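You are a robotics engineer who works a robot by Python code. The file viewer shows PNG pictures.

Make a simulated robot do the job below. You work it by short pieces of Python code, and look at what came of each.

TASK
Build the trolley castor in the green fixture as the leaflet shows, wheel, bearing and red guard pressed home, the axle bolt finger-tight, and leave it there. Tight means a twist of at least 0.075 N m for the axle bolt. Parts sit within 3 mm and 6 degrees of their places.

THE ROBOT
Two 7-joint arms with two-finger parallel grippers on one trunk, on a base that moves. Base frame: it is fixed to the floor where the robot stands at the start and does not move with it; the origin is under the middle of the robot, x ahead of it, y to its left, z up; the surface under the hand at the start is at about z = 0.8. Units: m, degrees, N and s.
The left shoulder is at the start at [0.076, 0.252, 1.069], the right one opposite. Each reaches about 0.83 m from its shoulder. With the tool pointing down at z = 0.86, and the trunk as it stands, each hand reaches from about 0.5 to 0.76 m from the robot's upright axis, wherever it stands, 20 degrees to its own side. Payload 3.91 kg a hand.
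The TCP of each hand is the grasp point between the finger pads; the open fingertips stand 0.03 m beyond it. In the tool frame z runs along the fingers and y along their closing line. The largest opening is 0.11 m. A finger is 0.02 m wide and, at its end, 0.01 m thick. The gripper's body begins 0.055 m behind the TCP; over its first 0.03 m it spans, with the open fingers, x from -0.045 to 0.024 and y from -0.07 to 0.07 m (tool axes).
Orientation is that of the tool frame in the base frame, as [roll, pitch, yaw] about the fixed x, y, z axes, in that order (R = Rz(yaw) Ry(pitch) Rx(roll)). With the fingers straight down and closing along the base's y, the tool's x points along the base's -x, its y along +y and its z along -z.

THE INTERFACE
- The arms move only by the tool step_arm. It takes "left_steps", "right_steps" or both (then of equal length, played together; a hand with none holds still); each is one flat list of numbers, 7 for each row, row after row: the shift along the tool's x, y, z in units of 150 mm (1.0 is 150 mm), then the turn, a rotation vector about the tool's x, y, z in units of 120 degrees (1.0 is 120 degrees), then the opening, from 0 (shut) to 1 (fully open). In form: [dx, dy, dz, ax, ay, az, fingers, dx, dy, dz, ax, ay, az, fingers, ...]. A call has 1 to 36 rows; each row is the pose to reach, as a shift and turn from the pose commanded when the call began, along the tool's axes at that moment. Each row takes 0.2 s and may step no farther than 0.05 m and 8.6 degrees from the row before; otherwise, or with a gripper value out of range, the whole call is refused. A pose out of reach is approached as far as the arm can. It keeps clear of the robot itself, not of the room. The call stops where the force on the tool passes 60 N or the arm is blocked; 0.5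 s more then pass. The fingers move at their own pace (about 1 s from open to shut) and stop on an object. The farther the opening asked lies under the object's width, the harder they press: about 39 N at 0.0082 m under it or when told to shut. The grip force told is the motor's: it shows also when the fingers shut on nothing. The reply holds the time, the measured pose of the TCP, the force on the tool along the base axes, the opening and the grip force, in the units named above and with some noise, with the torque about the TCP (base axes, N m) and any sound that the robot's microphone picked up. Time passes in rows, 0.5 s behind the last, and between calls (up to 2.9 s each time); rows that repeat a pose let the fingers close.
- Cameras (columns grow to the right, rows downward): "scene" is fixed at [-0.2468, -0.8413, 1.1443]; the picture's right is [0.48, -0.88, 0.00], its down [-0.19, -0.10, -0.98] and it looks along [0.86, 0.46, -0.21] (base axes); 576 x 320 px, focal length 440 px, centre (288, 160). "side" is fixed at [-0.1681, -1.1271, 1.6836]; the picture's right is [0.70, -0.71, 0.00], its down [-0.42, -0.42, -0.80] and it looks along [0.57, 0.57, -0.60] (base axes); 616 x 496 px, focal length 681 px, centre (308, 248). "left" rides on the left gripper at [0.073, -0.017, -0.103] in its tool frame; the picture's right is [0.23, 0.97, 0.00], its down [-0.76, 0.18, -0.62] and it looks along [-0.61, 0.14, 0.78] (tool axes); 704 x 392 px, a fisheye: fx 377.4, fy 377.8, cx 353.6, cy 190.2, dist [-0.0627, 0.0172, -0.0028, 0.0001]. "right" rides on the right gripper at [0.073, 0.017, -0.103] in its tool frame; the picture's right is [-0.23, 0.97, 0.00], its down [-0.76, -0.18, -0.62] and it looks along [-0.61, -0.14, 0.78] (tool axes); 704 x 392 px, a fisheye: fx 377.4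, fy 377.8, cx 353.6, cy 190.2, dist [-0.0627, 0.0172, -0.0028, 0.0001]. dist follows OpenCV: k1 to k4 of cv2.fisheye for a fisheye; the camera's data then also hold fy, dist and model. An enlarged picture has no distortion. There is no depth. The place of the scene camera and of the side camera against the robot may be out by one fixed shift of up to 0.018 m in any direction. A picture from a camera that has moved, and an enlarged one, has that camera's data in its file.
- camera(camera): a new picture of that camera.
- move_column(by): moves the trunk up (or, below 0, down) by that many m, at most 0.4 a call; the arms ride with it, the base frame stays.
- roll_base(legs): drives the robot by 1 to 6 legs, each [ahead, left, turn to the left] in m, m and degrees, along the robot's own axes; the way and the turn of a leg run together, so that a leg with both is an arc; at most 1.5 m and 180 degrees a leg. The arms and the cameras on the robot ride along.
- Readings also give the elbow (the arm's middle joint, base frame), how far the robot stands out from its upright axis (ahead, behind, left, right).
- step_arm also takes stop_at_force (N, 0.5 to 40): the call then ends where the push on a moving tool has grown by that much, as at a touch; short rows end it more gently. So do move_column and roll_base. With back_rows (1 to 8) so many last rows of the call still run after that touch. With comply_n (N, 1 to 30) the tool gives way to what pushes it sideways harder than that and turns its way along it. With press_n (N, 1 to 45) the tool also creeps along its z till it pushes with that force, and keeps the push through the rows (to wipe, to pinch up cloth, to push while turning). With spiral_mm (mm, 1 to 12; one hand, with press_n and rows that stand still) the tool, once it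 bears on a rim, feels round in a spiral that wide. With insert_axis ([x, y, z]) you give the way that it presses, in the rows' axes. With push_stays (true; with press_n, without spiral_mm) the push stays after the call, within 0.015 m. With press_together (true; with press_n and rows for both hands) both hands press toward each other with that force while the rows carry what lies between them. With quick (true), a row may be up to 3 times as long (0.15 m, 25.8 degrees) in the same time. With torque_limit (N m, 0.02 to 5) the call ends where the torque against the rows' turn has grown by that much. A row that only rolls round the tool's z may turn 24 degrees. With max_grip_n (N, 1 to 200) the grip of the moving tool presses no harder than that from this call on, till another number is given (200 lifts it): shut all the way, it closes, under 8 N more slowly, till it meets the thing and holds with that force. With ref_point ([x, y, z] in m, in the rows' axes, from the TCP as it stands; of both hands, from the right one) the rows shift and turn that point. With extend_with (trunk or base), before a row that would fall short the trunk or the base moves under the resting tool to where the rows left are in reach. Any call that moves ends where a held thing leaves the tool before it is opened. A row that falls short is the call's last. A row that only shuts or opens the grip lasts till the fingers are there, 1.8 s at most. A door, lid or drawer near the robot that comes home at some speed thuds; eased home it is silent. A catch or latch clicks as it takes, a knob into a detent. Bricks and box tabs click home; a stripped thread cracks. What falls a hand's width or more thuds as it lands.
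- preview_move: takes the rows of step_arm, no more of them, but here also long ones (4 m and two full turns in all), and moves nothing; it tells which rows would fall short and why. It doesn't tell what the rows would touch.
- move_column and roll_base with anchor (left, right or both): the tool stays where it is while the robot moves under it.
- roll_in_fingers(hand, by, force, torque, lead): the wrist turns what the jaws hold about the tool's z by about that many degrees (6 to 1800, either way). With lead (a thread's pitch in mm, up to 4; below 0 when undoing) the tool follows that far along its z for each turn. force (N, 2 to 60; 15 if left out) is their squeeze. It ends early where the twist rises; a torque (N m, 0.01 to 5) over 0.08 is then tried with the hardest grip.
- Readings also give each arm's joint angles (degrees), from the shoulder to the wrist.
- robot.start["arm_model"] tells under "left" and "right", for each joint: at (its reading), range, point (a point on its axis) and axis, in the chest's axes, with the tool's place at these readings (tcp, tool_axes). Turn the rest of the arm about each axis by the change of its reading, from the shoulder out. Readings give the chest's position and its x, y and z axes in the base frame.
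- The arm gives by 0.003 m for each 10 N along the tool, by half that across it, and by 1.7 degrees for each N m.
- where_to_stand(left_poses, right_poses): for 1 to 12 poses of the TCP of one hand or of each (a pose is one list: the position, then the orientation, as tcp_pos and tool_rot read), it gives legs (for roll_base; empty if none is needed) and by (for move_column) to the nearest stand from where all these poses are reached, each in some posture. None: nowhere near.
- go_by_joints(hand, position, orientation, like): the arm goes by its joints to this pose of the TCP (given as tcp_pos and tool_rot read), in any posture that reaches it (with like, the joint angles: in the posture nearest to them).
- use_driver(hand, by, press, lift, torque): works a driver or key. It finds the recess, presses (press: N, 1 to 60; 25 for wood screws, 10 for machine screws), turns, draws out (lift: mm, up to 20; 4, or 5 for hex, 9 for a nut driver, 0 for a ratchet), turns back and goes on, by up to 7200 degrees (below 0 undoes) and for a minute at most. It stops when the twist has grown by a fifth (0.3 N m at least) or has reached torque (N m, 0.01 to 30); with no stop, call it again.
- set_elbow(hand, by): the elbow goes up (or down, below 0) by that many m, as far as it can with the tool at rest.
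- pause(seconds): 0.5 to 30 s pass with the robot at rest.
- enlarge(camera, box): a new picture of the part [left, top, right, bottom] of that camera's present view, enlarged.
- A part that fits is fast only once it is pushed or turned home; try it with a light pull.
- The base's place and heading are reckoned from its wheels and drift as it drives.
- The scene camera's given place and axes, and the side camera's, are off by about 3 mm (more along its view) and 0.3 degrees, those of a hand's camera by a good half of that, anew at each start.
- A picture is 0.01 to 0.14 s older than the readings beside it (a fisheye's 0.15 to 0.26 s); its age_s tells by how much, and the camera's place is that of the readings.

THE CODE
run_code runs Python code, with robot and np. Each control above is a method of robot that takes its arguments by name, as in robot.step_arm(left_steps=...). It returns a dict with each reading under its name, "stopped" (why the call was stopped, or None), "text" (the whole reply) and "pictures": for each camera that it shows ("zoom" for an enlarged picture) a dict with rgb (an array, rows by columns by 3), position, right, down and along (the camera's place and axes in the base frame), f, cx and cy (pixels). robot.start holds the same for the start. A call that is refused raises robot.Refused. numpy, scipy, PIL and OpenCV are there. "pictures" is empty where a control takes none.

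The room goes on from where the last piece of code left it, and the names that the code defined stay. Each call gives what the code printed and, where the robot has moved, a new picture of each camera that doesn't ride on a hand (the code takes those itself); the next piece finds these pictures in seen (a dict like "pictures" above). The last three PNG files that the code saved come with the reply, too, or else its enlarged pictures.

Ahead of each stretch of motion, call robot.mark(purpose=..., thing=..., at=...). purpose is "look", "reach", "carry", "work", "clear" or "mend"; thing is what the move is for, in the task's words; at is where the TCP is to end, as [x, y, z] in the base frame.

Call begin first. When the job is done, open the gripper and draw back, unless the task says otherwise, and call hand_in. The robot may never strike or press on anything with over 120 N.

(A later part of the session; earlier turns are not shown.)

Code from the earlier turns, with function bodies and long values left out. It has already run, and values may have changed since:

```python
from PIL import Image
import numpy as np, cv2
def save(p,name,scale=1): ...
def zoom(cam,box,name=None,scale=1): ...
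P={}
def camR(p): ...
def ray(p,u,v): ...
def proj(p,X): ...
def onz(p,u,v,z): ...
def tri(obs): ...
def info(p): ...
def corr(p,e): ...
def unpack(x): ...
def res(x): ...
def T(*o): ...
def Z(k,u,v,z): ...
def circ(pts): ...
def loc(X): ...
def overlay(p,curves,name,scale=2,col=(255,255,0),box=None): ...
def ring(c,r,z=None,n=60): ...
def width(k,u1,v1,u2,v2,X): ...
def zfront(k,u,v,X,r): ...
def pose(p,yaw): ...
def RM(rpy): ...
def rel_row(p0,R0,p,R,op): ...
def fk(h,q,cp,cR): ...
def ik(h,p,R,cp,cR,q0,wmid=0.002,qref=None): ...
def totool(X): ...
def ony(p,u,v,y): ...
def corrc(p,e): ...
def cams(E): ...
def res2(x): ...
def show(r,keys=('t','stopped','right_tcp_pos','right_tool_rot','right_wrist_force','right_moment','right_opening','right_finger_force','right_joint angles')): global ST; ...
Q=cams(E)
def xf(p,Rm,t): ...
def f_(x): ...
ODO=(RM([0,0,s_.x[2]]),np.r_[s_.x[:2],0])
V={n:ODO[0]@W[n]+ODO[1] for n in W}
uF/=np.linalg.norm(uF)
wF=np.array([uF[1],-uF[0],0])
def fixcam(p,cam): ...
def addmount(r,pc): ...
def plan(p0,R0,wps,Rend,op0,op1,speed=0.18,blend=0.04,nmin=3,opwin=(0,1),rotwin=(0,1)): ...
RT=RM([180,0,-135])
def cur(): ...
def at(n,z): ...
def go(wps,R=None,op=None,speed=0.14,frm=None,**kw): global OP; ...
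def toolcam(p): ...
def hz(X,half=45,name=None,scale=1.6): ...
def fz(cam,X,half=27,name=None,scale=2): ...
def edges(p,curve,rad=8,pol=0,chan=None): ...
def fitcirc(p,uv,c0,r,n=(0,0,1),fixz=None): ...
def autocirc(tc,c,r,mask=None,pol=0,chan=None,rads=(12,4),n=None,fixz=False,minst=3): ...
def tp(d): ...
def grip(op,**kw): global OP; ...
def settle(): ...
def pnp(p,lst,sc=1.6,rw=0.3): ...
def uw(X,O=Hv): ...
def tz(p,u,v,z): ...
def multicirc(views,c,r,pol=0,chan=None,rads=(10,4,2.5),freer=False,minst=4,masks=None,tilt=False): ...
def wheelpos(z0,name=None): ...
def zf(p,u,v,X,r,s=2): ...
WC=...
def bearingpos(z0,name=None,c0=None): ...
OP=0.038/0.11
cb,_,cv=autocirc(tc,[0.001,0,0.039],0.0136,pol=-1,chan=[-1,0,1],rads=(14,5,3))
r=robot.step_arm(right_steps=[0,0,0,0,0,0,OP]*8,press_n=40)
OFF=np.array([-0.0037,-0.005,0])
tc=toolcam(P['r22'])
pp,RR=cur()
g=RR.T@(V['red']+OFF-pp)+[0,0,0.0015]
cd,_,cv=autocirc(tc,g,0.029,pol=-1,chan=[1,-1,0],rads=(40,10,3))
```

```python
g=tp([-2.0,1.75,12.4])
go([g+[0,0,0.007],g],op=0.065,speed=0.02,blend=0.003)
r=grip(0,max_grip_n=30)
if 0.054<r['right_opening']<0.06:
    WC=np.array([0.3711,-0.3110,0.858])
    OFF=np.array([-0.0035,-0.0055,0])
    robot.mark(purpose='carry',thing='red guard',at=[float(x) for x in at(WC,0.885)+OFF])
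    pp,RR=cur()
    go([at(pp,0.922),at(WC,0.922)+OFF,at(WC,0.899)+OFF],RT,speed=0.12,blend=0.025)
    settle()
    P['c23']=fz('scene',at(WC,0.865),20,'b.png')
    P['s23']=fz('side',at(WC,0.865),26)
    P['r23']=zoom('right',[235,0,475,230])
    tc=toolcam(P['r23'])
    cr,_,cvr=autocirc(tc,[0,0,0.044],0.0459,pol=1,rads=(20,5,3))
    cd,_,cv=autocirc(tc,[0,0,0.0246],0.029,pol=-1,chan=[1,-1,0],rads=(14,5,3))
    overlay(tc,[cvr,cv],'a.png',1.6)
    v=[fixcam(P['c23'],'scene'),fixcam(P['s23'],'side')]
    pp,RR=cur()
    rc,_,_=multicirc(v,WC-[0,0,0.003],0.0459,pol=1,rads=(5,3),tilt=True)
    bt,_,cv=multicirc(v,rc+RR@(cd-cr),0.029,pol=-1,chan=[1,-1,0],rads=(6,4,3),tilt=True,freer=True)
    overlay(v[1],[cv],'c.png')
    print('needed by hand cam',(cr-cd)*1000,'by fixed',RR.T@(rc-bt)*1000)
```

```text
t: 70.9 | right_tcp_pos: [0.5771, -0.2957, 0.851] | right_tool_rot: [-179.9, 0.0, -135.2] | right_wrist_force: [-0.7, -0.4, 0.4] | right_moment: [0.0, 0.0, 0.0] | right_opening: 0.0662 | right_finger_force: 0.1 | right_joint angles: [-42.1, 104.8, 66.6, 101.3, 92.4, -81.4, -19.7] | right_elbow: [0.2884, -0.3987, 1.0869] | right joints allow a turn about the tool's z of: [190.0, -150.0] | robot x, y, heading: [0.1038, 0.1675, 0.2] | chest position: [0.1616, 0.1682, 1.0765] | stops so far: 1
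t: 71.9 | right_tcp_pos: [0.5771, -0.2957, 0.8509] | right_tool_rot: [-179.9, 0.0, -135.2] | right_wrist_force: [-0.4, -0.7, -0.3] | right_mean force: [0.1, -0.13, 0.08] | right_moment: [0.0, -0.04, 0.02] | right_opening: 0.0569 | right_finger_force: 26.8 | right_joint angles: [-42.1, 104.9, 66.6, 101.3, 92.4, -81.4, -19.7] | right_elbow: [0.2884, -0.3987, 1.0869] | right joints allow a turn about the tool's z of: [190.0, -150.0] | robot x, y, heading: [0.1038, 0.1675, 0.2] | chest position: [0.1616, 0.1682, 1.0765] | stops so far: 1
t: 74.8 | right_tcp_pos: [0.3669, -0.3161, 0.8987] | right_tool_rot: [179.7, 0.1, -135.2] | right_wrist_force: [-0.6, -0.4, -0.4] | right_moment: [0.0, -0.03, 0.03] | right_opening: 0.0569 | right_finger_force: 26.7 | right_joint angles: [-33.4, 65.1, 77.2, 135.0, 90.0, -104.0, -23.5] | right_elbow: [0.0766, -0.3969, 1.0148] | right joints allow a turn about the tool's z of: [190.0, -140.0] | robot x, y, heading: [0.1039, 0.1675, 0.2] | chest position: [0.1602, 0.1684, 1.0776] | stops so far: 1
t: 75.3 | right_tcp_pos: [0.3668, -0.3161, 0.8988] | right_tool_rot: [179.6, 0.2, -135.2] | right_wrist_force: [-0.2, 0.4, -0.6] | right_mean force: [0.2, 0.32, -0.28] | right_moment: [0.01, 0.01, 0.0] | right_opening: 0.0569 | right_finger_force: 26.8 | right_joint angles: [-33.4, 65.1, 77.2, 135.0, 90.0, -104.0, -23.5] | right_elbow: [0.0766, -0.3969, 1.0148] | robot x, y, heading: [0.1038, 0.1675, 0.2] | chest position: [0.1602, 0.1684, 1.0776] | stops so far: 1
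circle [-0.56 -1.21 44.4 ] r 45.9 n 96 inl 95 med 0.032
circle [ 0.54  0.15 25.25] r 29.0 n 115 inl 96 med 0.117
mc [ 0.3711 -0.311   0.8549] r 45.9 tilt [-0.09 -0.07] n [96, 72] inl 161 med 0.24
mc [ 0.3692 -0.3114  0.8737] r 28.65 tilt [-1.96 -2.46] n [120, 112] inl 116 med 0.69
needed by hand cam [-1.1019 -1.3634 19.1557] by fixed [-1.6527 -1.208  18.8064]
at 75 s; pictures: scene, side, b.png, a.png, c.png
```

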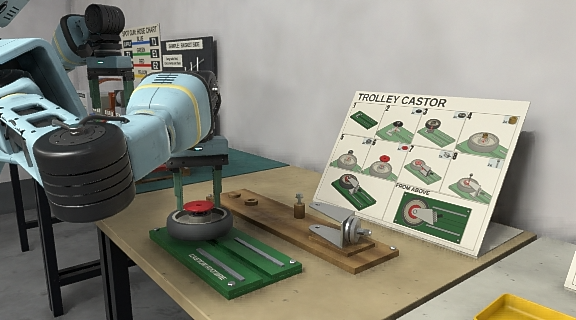

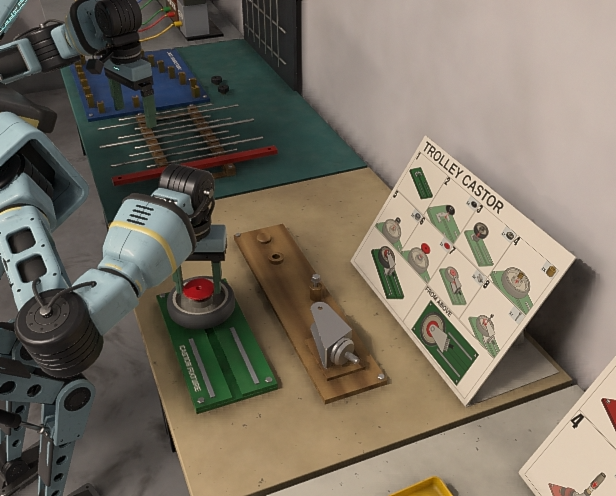

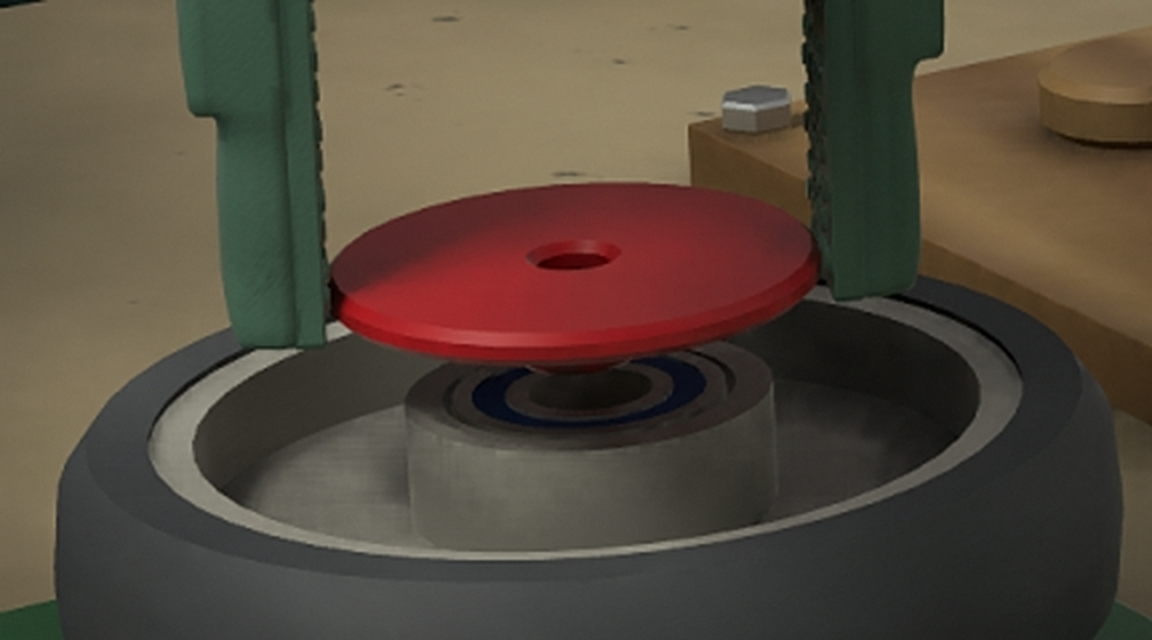

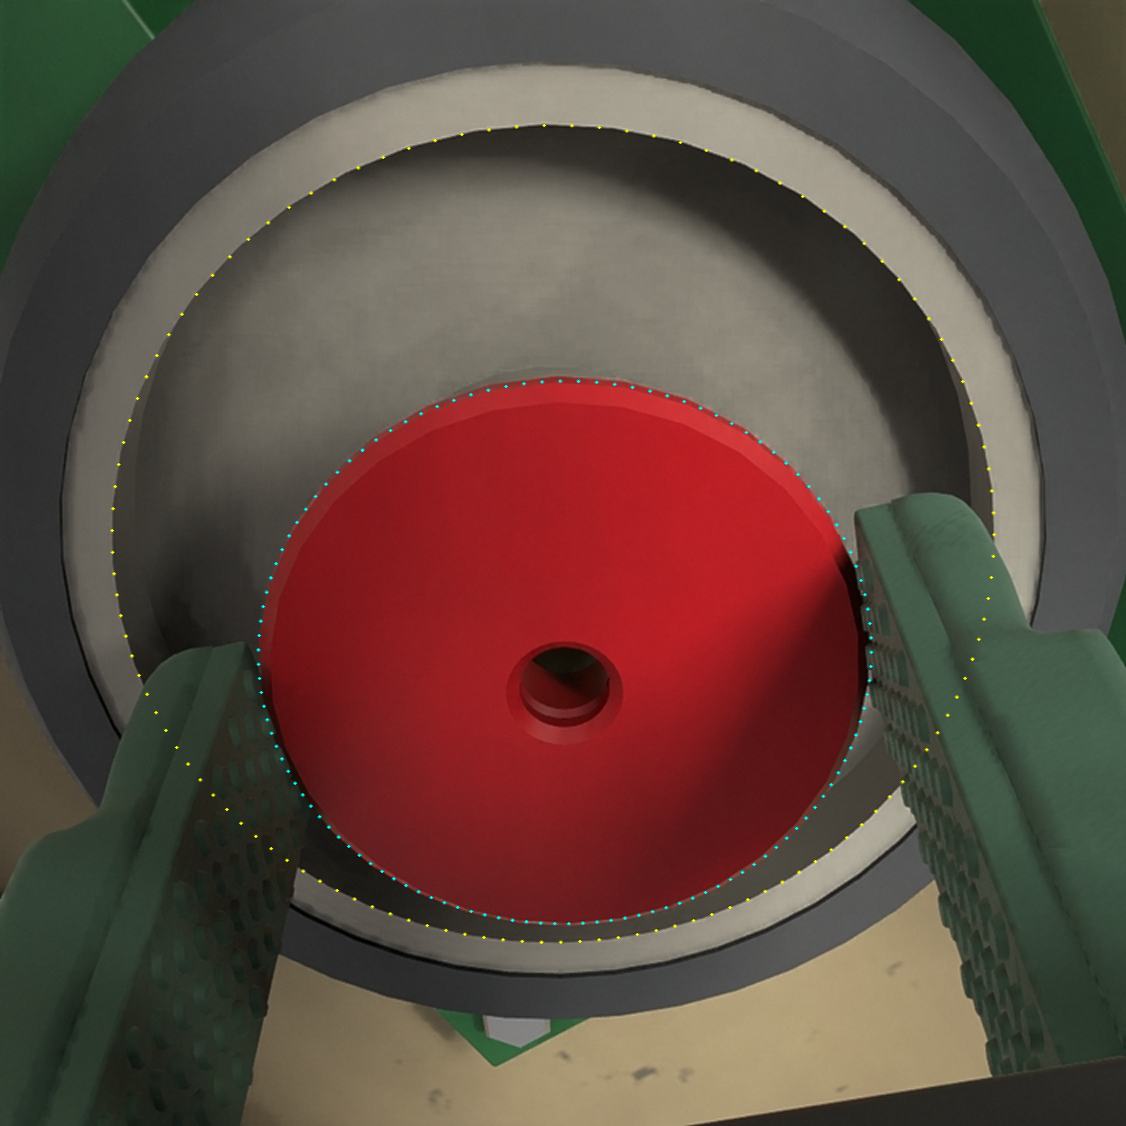

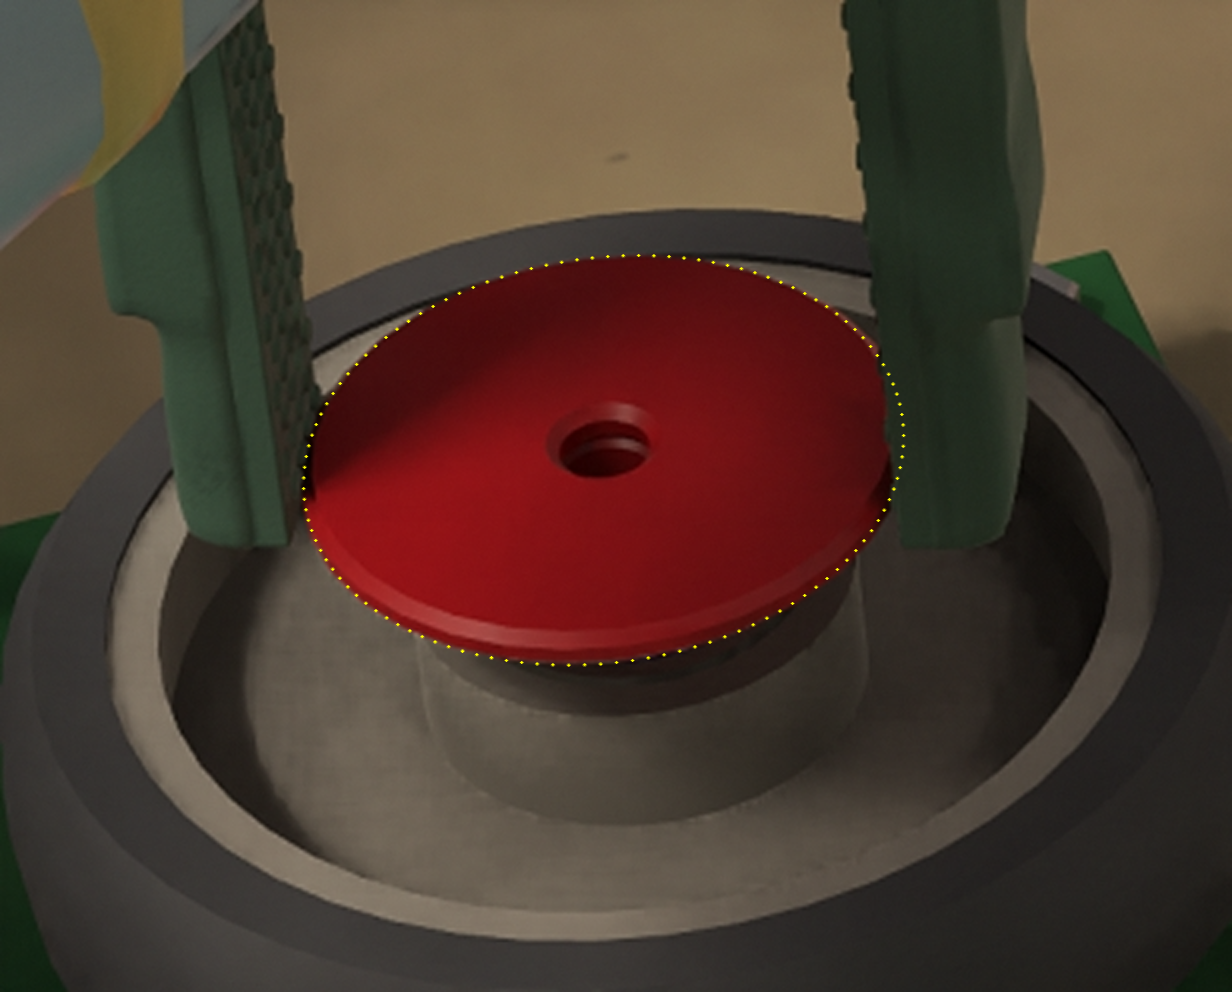

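```python
h=tri([(v[0],574/2,254/2),(v[1],603/2,439/2)]); print(h)
ht,rh,cv=multicirc(v,h[0],0.0054,pol=0,rads=(2,1.5),freer=True,minst=2)
d=rc-ht; print('base',d*1000,'in level tool frame',RT.T@d*1000)
zt=cr[2]-(ht[2]-rc[2]); hh=onz(tc,565/1.6,693/1.6,zt); print(hh*1000,'hand',RT.T@RR@(cr-hh)*1000)
```

```text
(array([ 0.3697, -0.3108,  0.8753]), [np.float64(1.672886367820475e-05), np.float64(1.6728863678189073e-05)])
mc [ 0.3698 -0.3108  0.8751] r 5.51 tilt [0. 0.] n [119, 106] inl 225 med 0.21
base [  1.3875  -0.2386 -20.1851] in level tool frame [-0.8124 -1.1499 20.1851]
[ 0.4378  0.1081 24.2163] hand [-1.0653 -1.1824 20.1902]
at 75 s; pictures: none, as the robot has not moved
```

```python
pp,RR=cur(); g=pp+RT@np.array([-0.85,-1.15,12.4])/1000
go([g+[0,0,0.0102],g],speed=0.009,blend=0.001,stop_at_force=5)
def redpos(z0,name=None):
    vs=[fixcam(fz('scene',at(WC,0.86),20),'scene'),fixcam(fz('side',at(WC,0.86),26),'side')]
    rc,_,cv0=multicirc(vs,WC-[0,0,0.003],0.0459,pol=1,rads=(5,3),tilt=True)
    bt,_,cv=multicirc(vs,at(rc,z0-0.0014),0.029,pol=-1,chan=[1,-1,0],rads=(10,4,3),tilt=True,freer=True)
    ht,_,cv1=multicirc(vs,bt+[0.0005,0.0005,0.0014],0.0055,pol=0,rads=(2,1.5),minst=2)
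    print('red top over hub top (mm)',round((ht[2]-rc[2]-0.003)*1000,2),round((bt[2]+0.0014-rc[2]-0.003)*1000,2),'lateral',((ht-rc)[:2]*1000).round(2))
    if name: overlay(vs[0],[cv0,cv,cv1],name); overlay(vs[1],[cv0,cv,cv1],'s'+name)
    return ht
redpos(0.8635,'b.png')
```

```text
t: 77.3 | right_tcp_pos: [0.3673, -0.3177, 0.887] | right_tool_rot: [179.7, 0.2, -135.2] | right_wrist_force: [-0.5, -0.7, 1.1] | right_moment: [-0.06, 0.02, 0.0] | right_opening: 0.0569 | right_finger_force: 26.4 | right_joint angles: [-34.0, 64.9, 74.9, 134.9, 88.1, -101.9, -23.8] | right_elbow: [0.0771, -0.3961, 1.0119] | right joints allow a turn about the tool's z of: [190.0, -140.0] | robot x, y, heading: [0.1038, 0.1675, 0.2] | chest position: [0.1601, 0.1684, 1.0776] | heard: snap | stops so far: 1
mc [ 0.3711 -0.3111  0.855 ] r 45.9 tilt [-0.01 -0.21] n [92, 94] inl 162 med 0.24
mc [ 0.3707 -0.3117  0.861 ] r 28.62 tilt [-1.96 -2.34] n [120, 112] inl 118 med 0.57
mc [ 0.3713 -0.3111  0.8624] r 5.5 tilt [0. 0.] n [119, 109] inl 228 med 0.23
red top over hub top (mm) 4.44 4.45 lateral [0.13 0.01]
at 77 s; pictures: scene, side, b.png, sb.png
```

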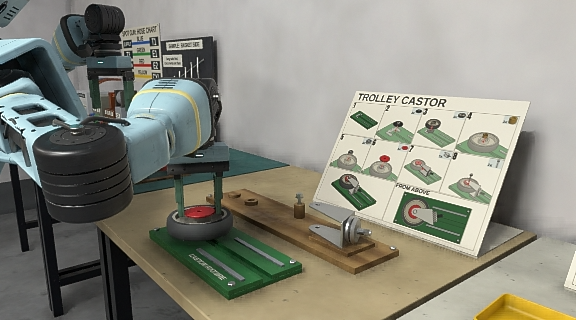

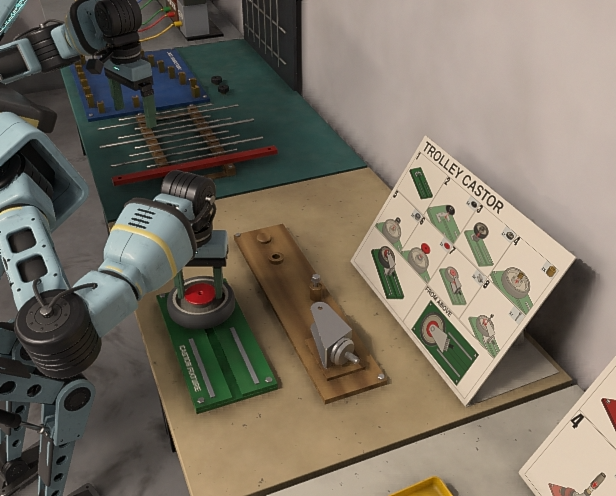

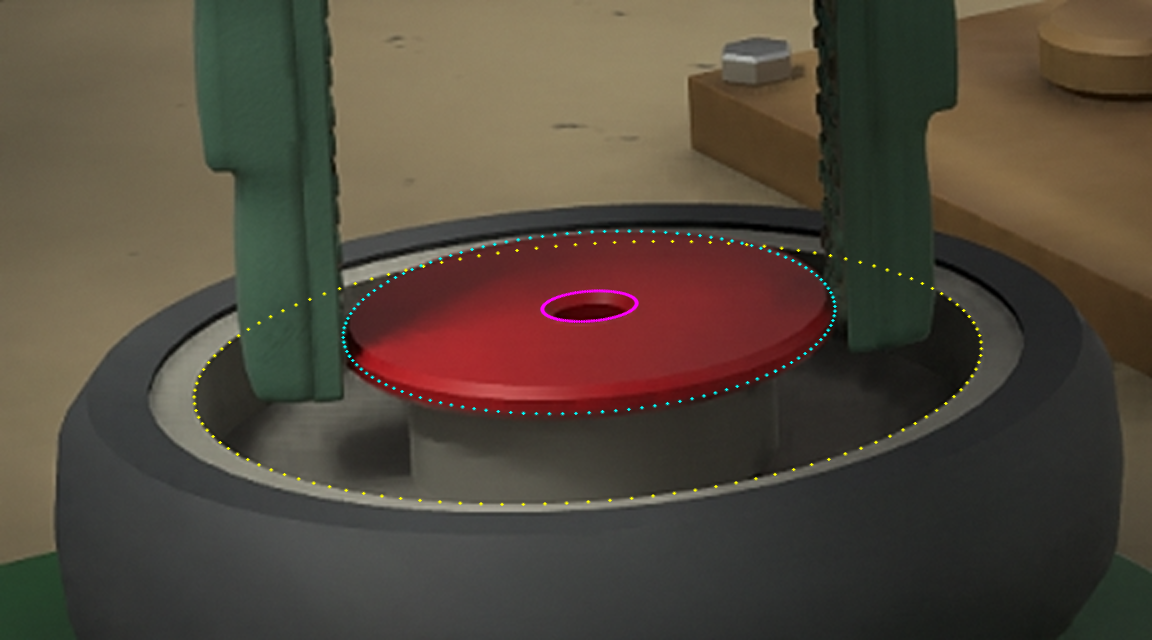

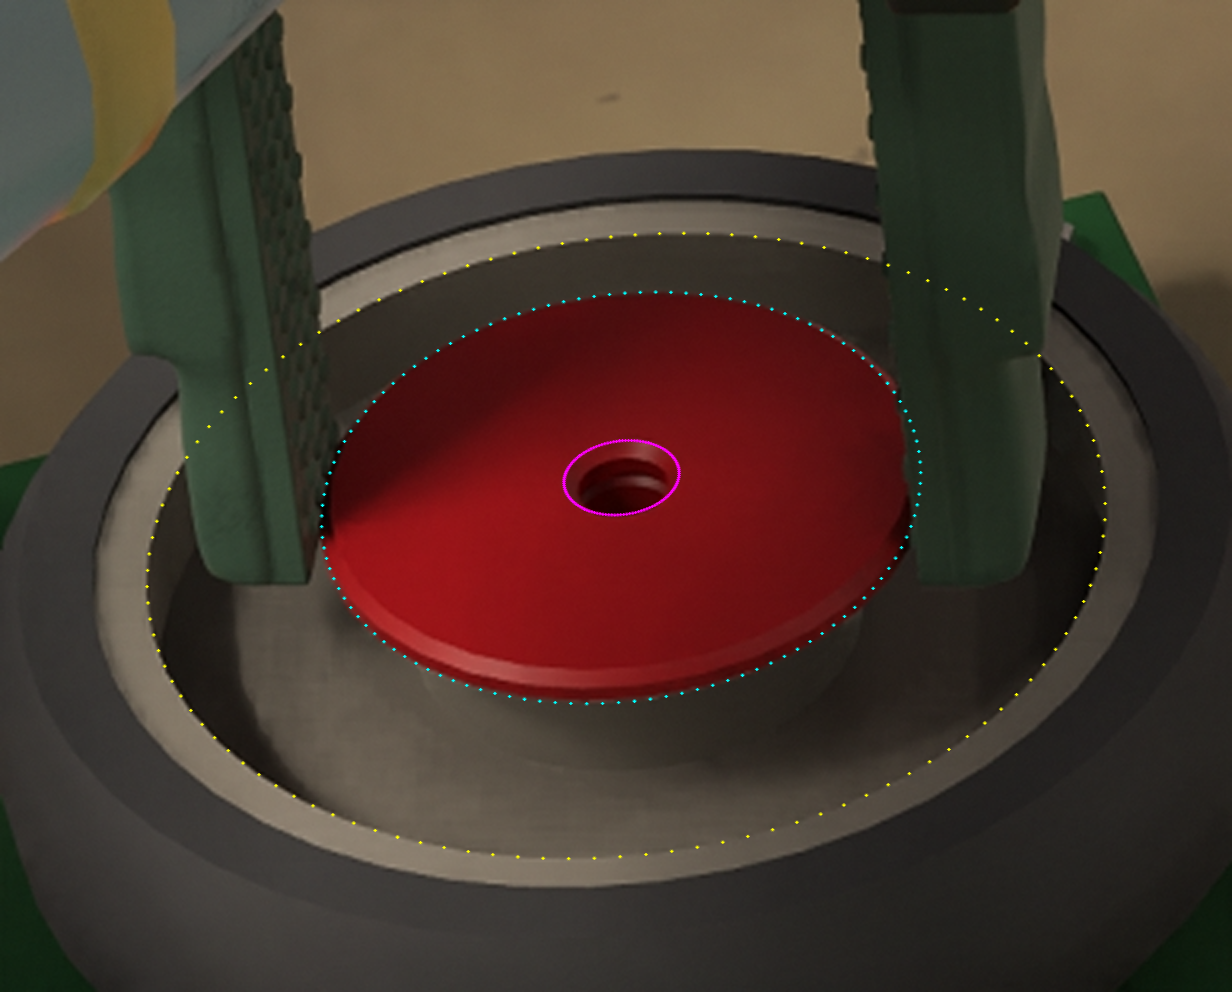

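```python
robot.mark(purpose='work',thing='red guard',at=[0.3673,-0.3177,0.887])
def zrows(zs,op=0.): return [float(x) for z in zs for x in (0,0,z/150,0,0,0,op)]
r=robot.step_arm(right_steps=zrows([1.5,3.5,5.5,6.5])); show(r)
redpos(0.8624)
r=robot.step_arm(right_steps=zrows([-2,-5,-7.5,-9.3])); show(r)
P['c24']=fz('scene',at(WC,0.84),34,'a.png')
vs=[fixcam(P['c24'],'scene'),fixcam(fz('side',at('C',0.845),44),'side')]
multicirc(vs,WC-[0,0,0.002],0.0459,pol=1,rads=(6,3),tilt=True);
```

```text
t: 78.3 | right_tcp_pos: [0.3672, -0.3175, 0.8865] | right_tool_rot: [-180.0, 0.1, -135.0] | right_wrist_force: [-1.2, -1.7, 17.4] | right_moment: [-0.06, 0.04, 0.0] | right_opening: 0.0568 | right_finger_force: 26.9 | right_joint angles: [-34.0, 64.8, 74.7, 134.9, 87.7, -101.6, -23.9] | right_elbow: [0.0771, -0.3961, 1.0119] | right joints allow a turn about the tool's z of: [190.0, -140.0] | robot x, y, heading: [0.1038, 0.1674, 0.2] | chest position: [0.1602, 0.1689, 1.0783] | stops so far: 1
mc [ 0.3712 -0.311   0.8549] r 45.9 tilt [-0.01 -0.01] n [94, 95] inl 166 med 0.23
mc [ 0.3707 -0.3116  0.8608] r 28.64 tilt [-1.99 -2.02] n [120, 113] inl 119 med 0.67
mc [ 0.3713 -0.3109  0.8622] r 5.5 tilt [0. 0.] n [120, 105] inl 220 med 0.21
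red top over hub top (mm) 4.27 4.3 lateral [0.08 0.08]
t: 79.4 | right_tcp_pos: [0.3668, -0.3162, 0.8864] | right_tool_rot: [179.7, 0.2, -135.1] | right_wrist_force: [-0.3, -0.2, -4.0] | right_moment: [-0.01, 0.01, -0.03] | right_opening: 0.0569 | right_finger_force: 26.5 | right_joint angles: [-35.0, 65.0, 75.7, 134.9, 88.4, -101.5, -23.9] | right_elbow: [0.0763, -0.3975, 1.0221] | right joints allow a turn about the tool's z of: [190.0, -140.0] | robot x, y, heading: [0.1039, 0.1675, 0.2] | chest position: [0.1601, 0.1686, 1.0789] | stops so far: 1
mc [ 0.371  -0.3113  0.8562] r 45.9 tilt [ 0.23 -0.2 ] n [97, 100] inl 186 med 0.04
at 79 s; pictures: scene, side, a.png
```

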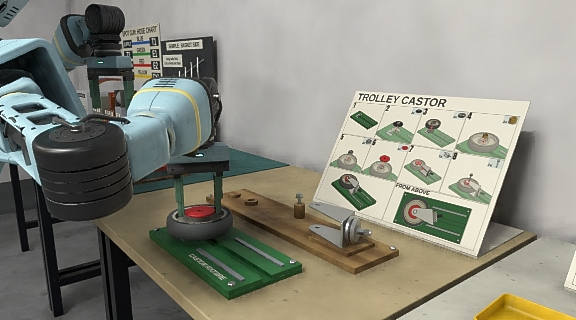

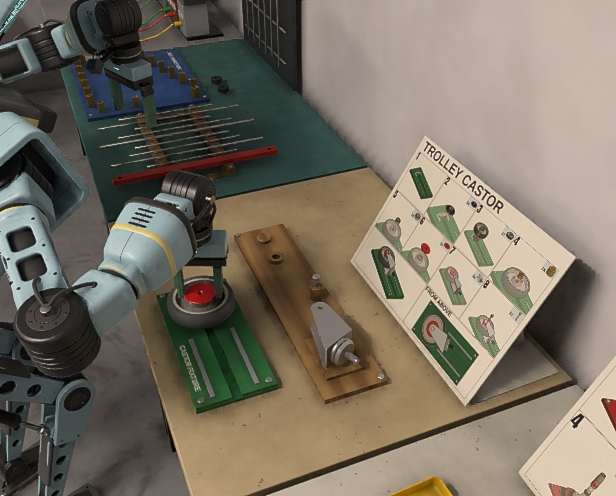

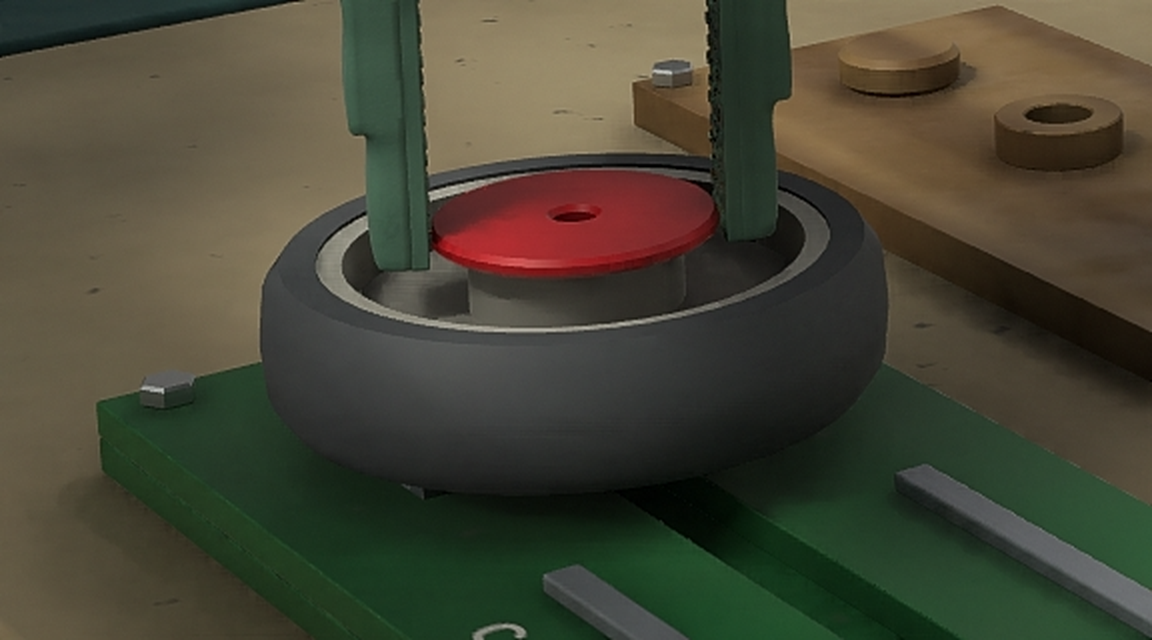

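```python
FU=V['fkU']
rf=xf(Q['r_fork'],*ODO); sf=fixcam(P['s_fork'],'side'); cf=fixcam(P['c_fork'],'scene')
def UW(X,O): return (np.array([(X-O)@uF,(X-O)@wF,X[2]])*1000).round(1)
print('top plate r',[UW(onz(rf,u/1.6,v/1.6,0.8702),FU) for u,v in [(311,572),(346,566),(467,863),(952,797),(880,865),(885,720),(859,792),(835,790),(883,793)]])
print('top plate s',[UW(onz(sf,u/2,v/2,0.8702),FU) for u,v in [(516,600),(497,590),(706,453),(465,290)]])
print('stem tip',UW(tri([(sf,749/2,695/2),(cf,752/2,258/2)])[0],FU),'stem root',UW(tri([(sf,672/2,645/2),(cf,629/2,236/2)])[0],FU))
print('corner near top',UW(tri([(sf,516/2,600/2),(cf,493/2,156/2),(rf,311/1.6,572/1.6)])[0],FU),'bottom',UW(tri([(sf,517/2,755/2),(cf,489/2,398/2)])[0],FU))
Xc=tri([(sf,516/2,600/2),(cf,493/2,156/2),(rf,311/1.6,572/1.6)])[0]
print([zf(cf,492,v_,Xc,0) for v_ in (156,168,385,398)])
# leaflet from above
lp=zoom('scene',[385,182,499,246])
src=np.float32([(202,96),(876,270),(751,621),(86,403)])/2
sc=3.5
dst=np.float32([(0,0),(300,0),(300,140),(0,140)])*sc+30
Hm=cv2.getPerspectiveTransform(src,dst)
Image.fromarray(cv2.warpPerspective(lp['rgb'],Hm,(1110,550),flags=cv2.INTER_CUBIC)).save('a.png')
for n,p_ in [('hole',(305,297)),('c1',(482,273)),('c2',(489,428)),('c2b',(478,430)),('stem',(587,336))]:
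    q=(cv2.perspectiveTransform(np.float32([[p_]])/2,Hm)[0,0]-30)/sc; print(n,80-q[0],70-q[1])
P['c25']=fz('scene',FU+[-0.01,-0.04,-0.025],26,'b.png')
P['s25']=fz('side',FU+[-0.015,-0.05,-0.02],42,'c.png')
```

```text
top plate r [array([-95.8, -29.3, 870.2]), array([-89.9, -31.6, 870.2]), array([-69.9,  28.9, 870.2]), array([ 16.7,  -1.9, 870.2]), array([  5.5,  15.9, 870.2]), array([  2.9, -16.5, 870.2]), array([ -0. ,  -0. , 870.2]), array([ -4.4,   0.3, 870.2]), array([  4.3,  -0.6, 870.2])]
top plate s [array([-96.2, -29. , 870.2]), array([-91.8, -31.6, 870.2]), array([-70.3,  28.7, 870.2]), array([  0.3,   0.2, 870.2])]
stem tip [-120.2   17.   845.3] stem root [-98.3   7.8 844.6]
corner near top [-95.9 -28.9 869.6] bottom [-94.9 -27.3 819.8]
[np.float64(0.86939), np.float64(0.867), np.float64(0.8233), np.float64(0.82064)]
hole 0.5416336 -0.4728012
c1 -69.83501 28.839325
c2 -95.49431 -29.861687
c2b -91.41312 -31.900719
stem -120.829346 15.979584
at 79 s; pictures: a.png, b.png, c.png
```

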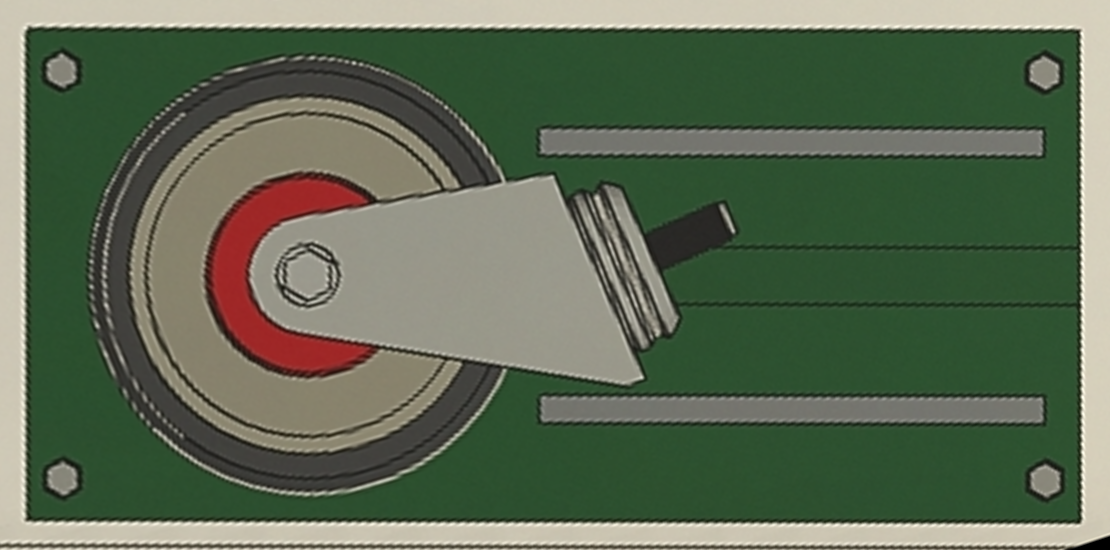

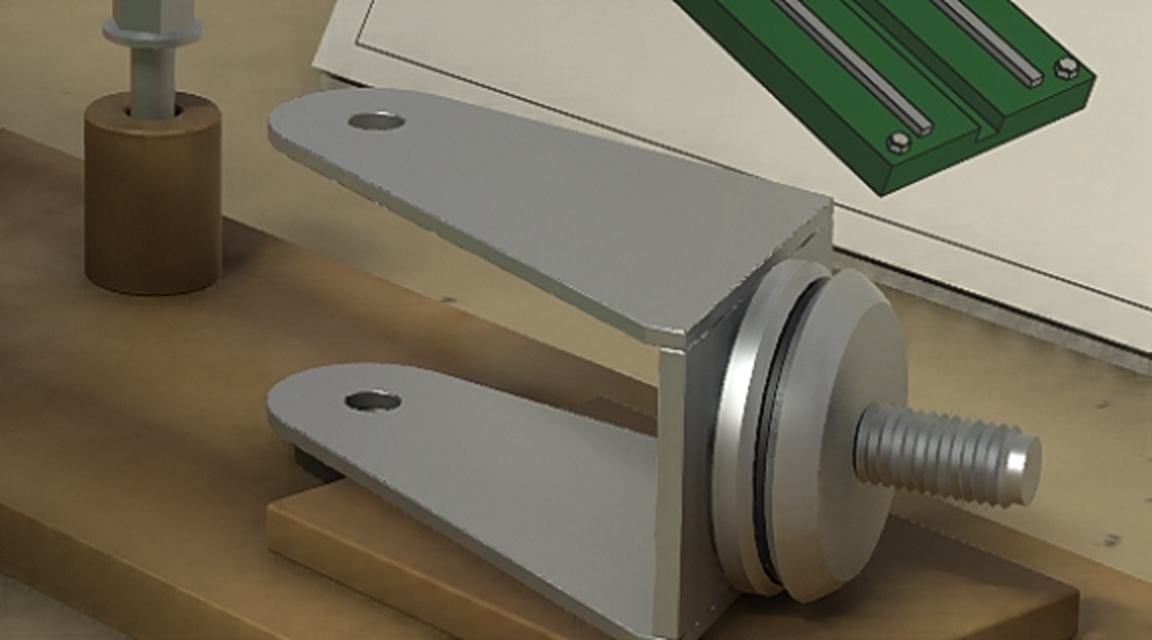

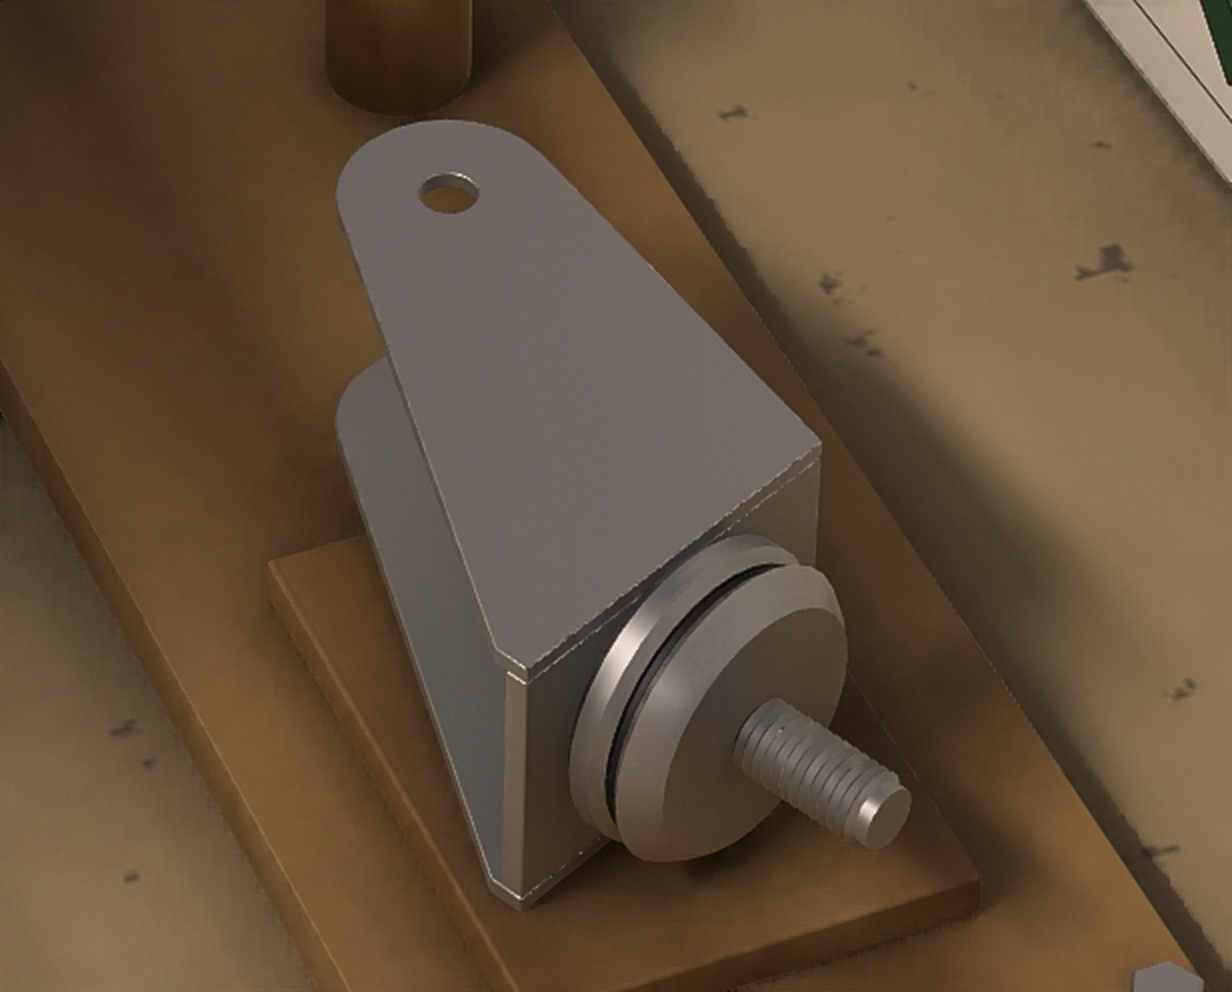

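```python
RF=RM([180,0,-100.5])
OFF=np.array([-0.0037,-0.005,0])
GF=FU-uF*0.0818-wF*0.001
S0p=V['C']-uF*(0.0818+0.088)-wF*0.001; S1p=V['C']-uF*0.0818-wF*0.001
pp,RR=cur(); rr=rel_row(pp,RR,at(pp,0.93),RR,0.6)
for w in [at(GF,0.93),at(GF,0.865),at(GF,0.89),at(S0p,0.89),at(S0p,0.86),at(S1p,0.86),at(S1p,0.93)]: rr+=rel_row(pp,RR,w+OFF,RF,0.6)
pv=robot.preview_move(right_steps=[float(x) for x in rr])['text']; print(pv)
robot.mark(purpose='clear',thing='red guard',at=[0.367,-0.317,0.93])
OP=0.065/0.11
r=robot.step_arm(right_steps=zrows([1.4,2.8])+zrows([2.8],OP)); show(r)
if pv.startswith('every'):
    pp,RR=cur()
    robot.mark(purpose='reach',thing='fork',at=[float(x) for x in at(GF,0.865)+OFF])
    go([at(pp,0.932),at(GF,0.932)+OFF,at(GF,0.907)+OFF],RF,0.078,speed=0.13,blend=0.022,opwin=(0.35,0.75),rotwin=(0.2,0.95))
    settle()
    RED=redpos(0.8623)
    P['r26']=zoom('right',[175,20,535,280],'a.png',1.6)
    P['s26']=fz('side',at(GF,0.87),42,'b.png')
    P['c26']=fz('scene',at(GF,0.87),30,'c.png')
```

```text
every row is in reach
t: 80.3 | right_tcp_pos: [0.3678, -0.3166, 0.8849] | right_tool_rot: [179.6, 0.2, -135.2] | right_wrist_force: [0.8, 1.0, -0.4] | right_moment: [0.01, -0.02, -0.02] | right_opening: 0.0651 | right_finger_force: 0.0 | right_joint angles: [-35.0, 65.1, 75.4, 134.8, 88.2, -101.3, -23.8] | right_elbow: [0.0762, -0.3967, 1.0185] | right joints allow a turn about the tool's z of: [190.0, -140.0] | robot x, y, heading: [0.1039, 0.1675, 0.2] | chest position: [0.1601, 0.1688, 1.0789] | stops so far: 1
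t: 84.0 | right_tcp_pos: [0.4555, -0.5829, 0.9093] | right_tool_rot: [-179.6, 0.0, -100.6] | right_wrist_force: [0.4, 0.3, -0.3] | right_moment: [0.0, 0.01, 0.01] | right_opening: 0.0778 | right_finger_force: 0.0 | right_joint angles: [-39.9, 87.7, 79.0, 65.4, 86.4, -95.8, -106.4] | right_elbow: [0.1927, -0.417, 1.0661] | right joints allow a turn about the tool's z of: [270.0, -60.0] | robot x, y, heading: [0.1038, 0.1675, 0.2] | chest position: [0.161, 0.1681, 1.0778] | stops so far: 1
t: 84.5 | right_tcp_pos: [0.4553, -0.5829, 0.9091] | right_tool_rot: [-179.6, 0.0, -100.6] | right_wrist_force: [0.9, 0.2, 0.1] | right_mean force: [0.05, -0.03, 0.33] | right_moment: [-0.01, 0.0, -0.01] | right_opening: 0.0778 | right_finger_force: 0.1 | right_joint angles: [-39.9, 87.7, 79.0, 65.4, 86.4, -95.8, -106.4] | right_elbow: [0.1927, -0.417, 1.0661] | robot x, y, heading: [0.1038, 0.1675, 0.2] | chest position: [0.161, 0.1681, 1.0778] | stops so far: 1
mc [ 0.3714 -0.3107  0.8549] r 45.9 tilt [-0.11 -0.09] n [112, 68] inl 165 med 0.24
mc [ 0.3717 -0.3105  0.8604] r 29.19 tilt [-1.85 -1.85] n [120, 63] inl 124 med 0.48
mc [ 0.372  -0.3099  0.8619] r 5.5 tilt [0. 0.] n [120, 1] inl 121 med 0.23
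red top over hub top (mm) 3.98 3.88 lateral [0.63 0.78]
at 85 s; pictures: scene, side, a.png, b.png, c.png
```

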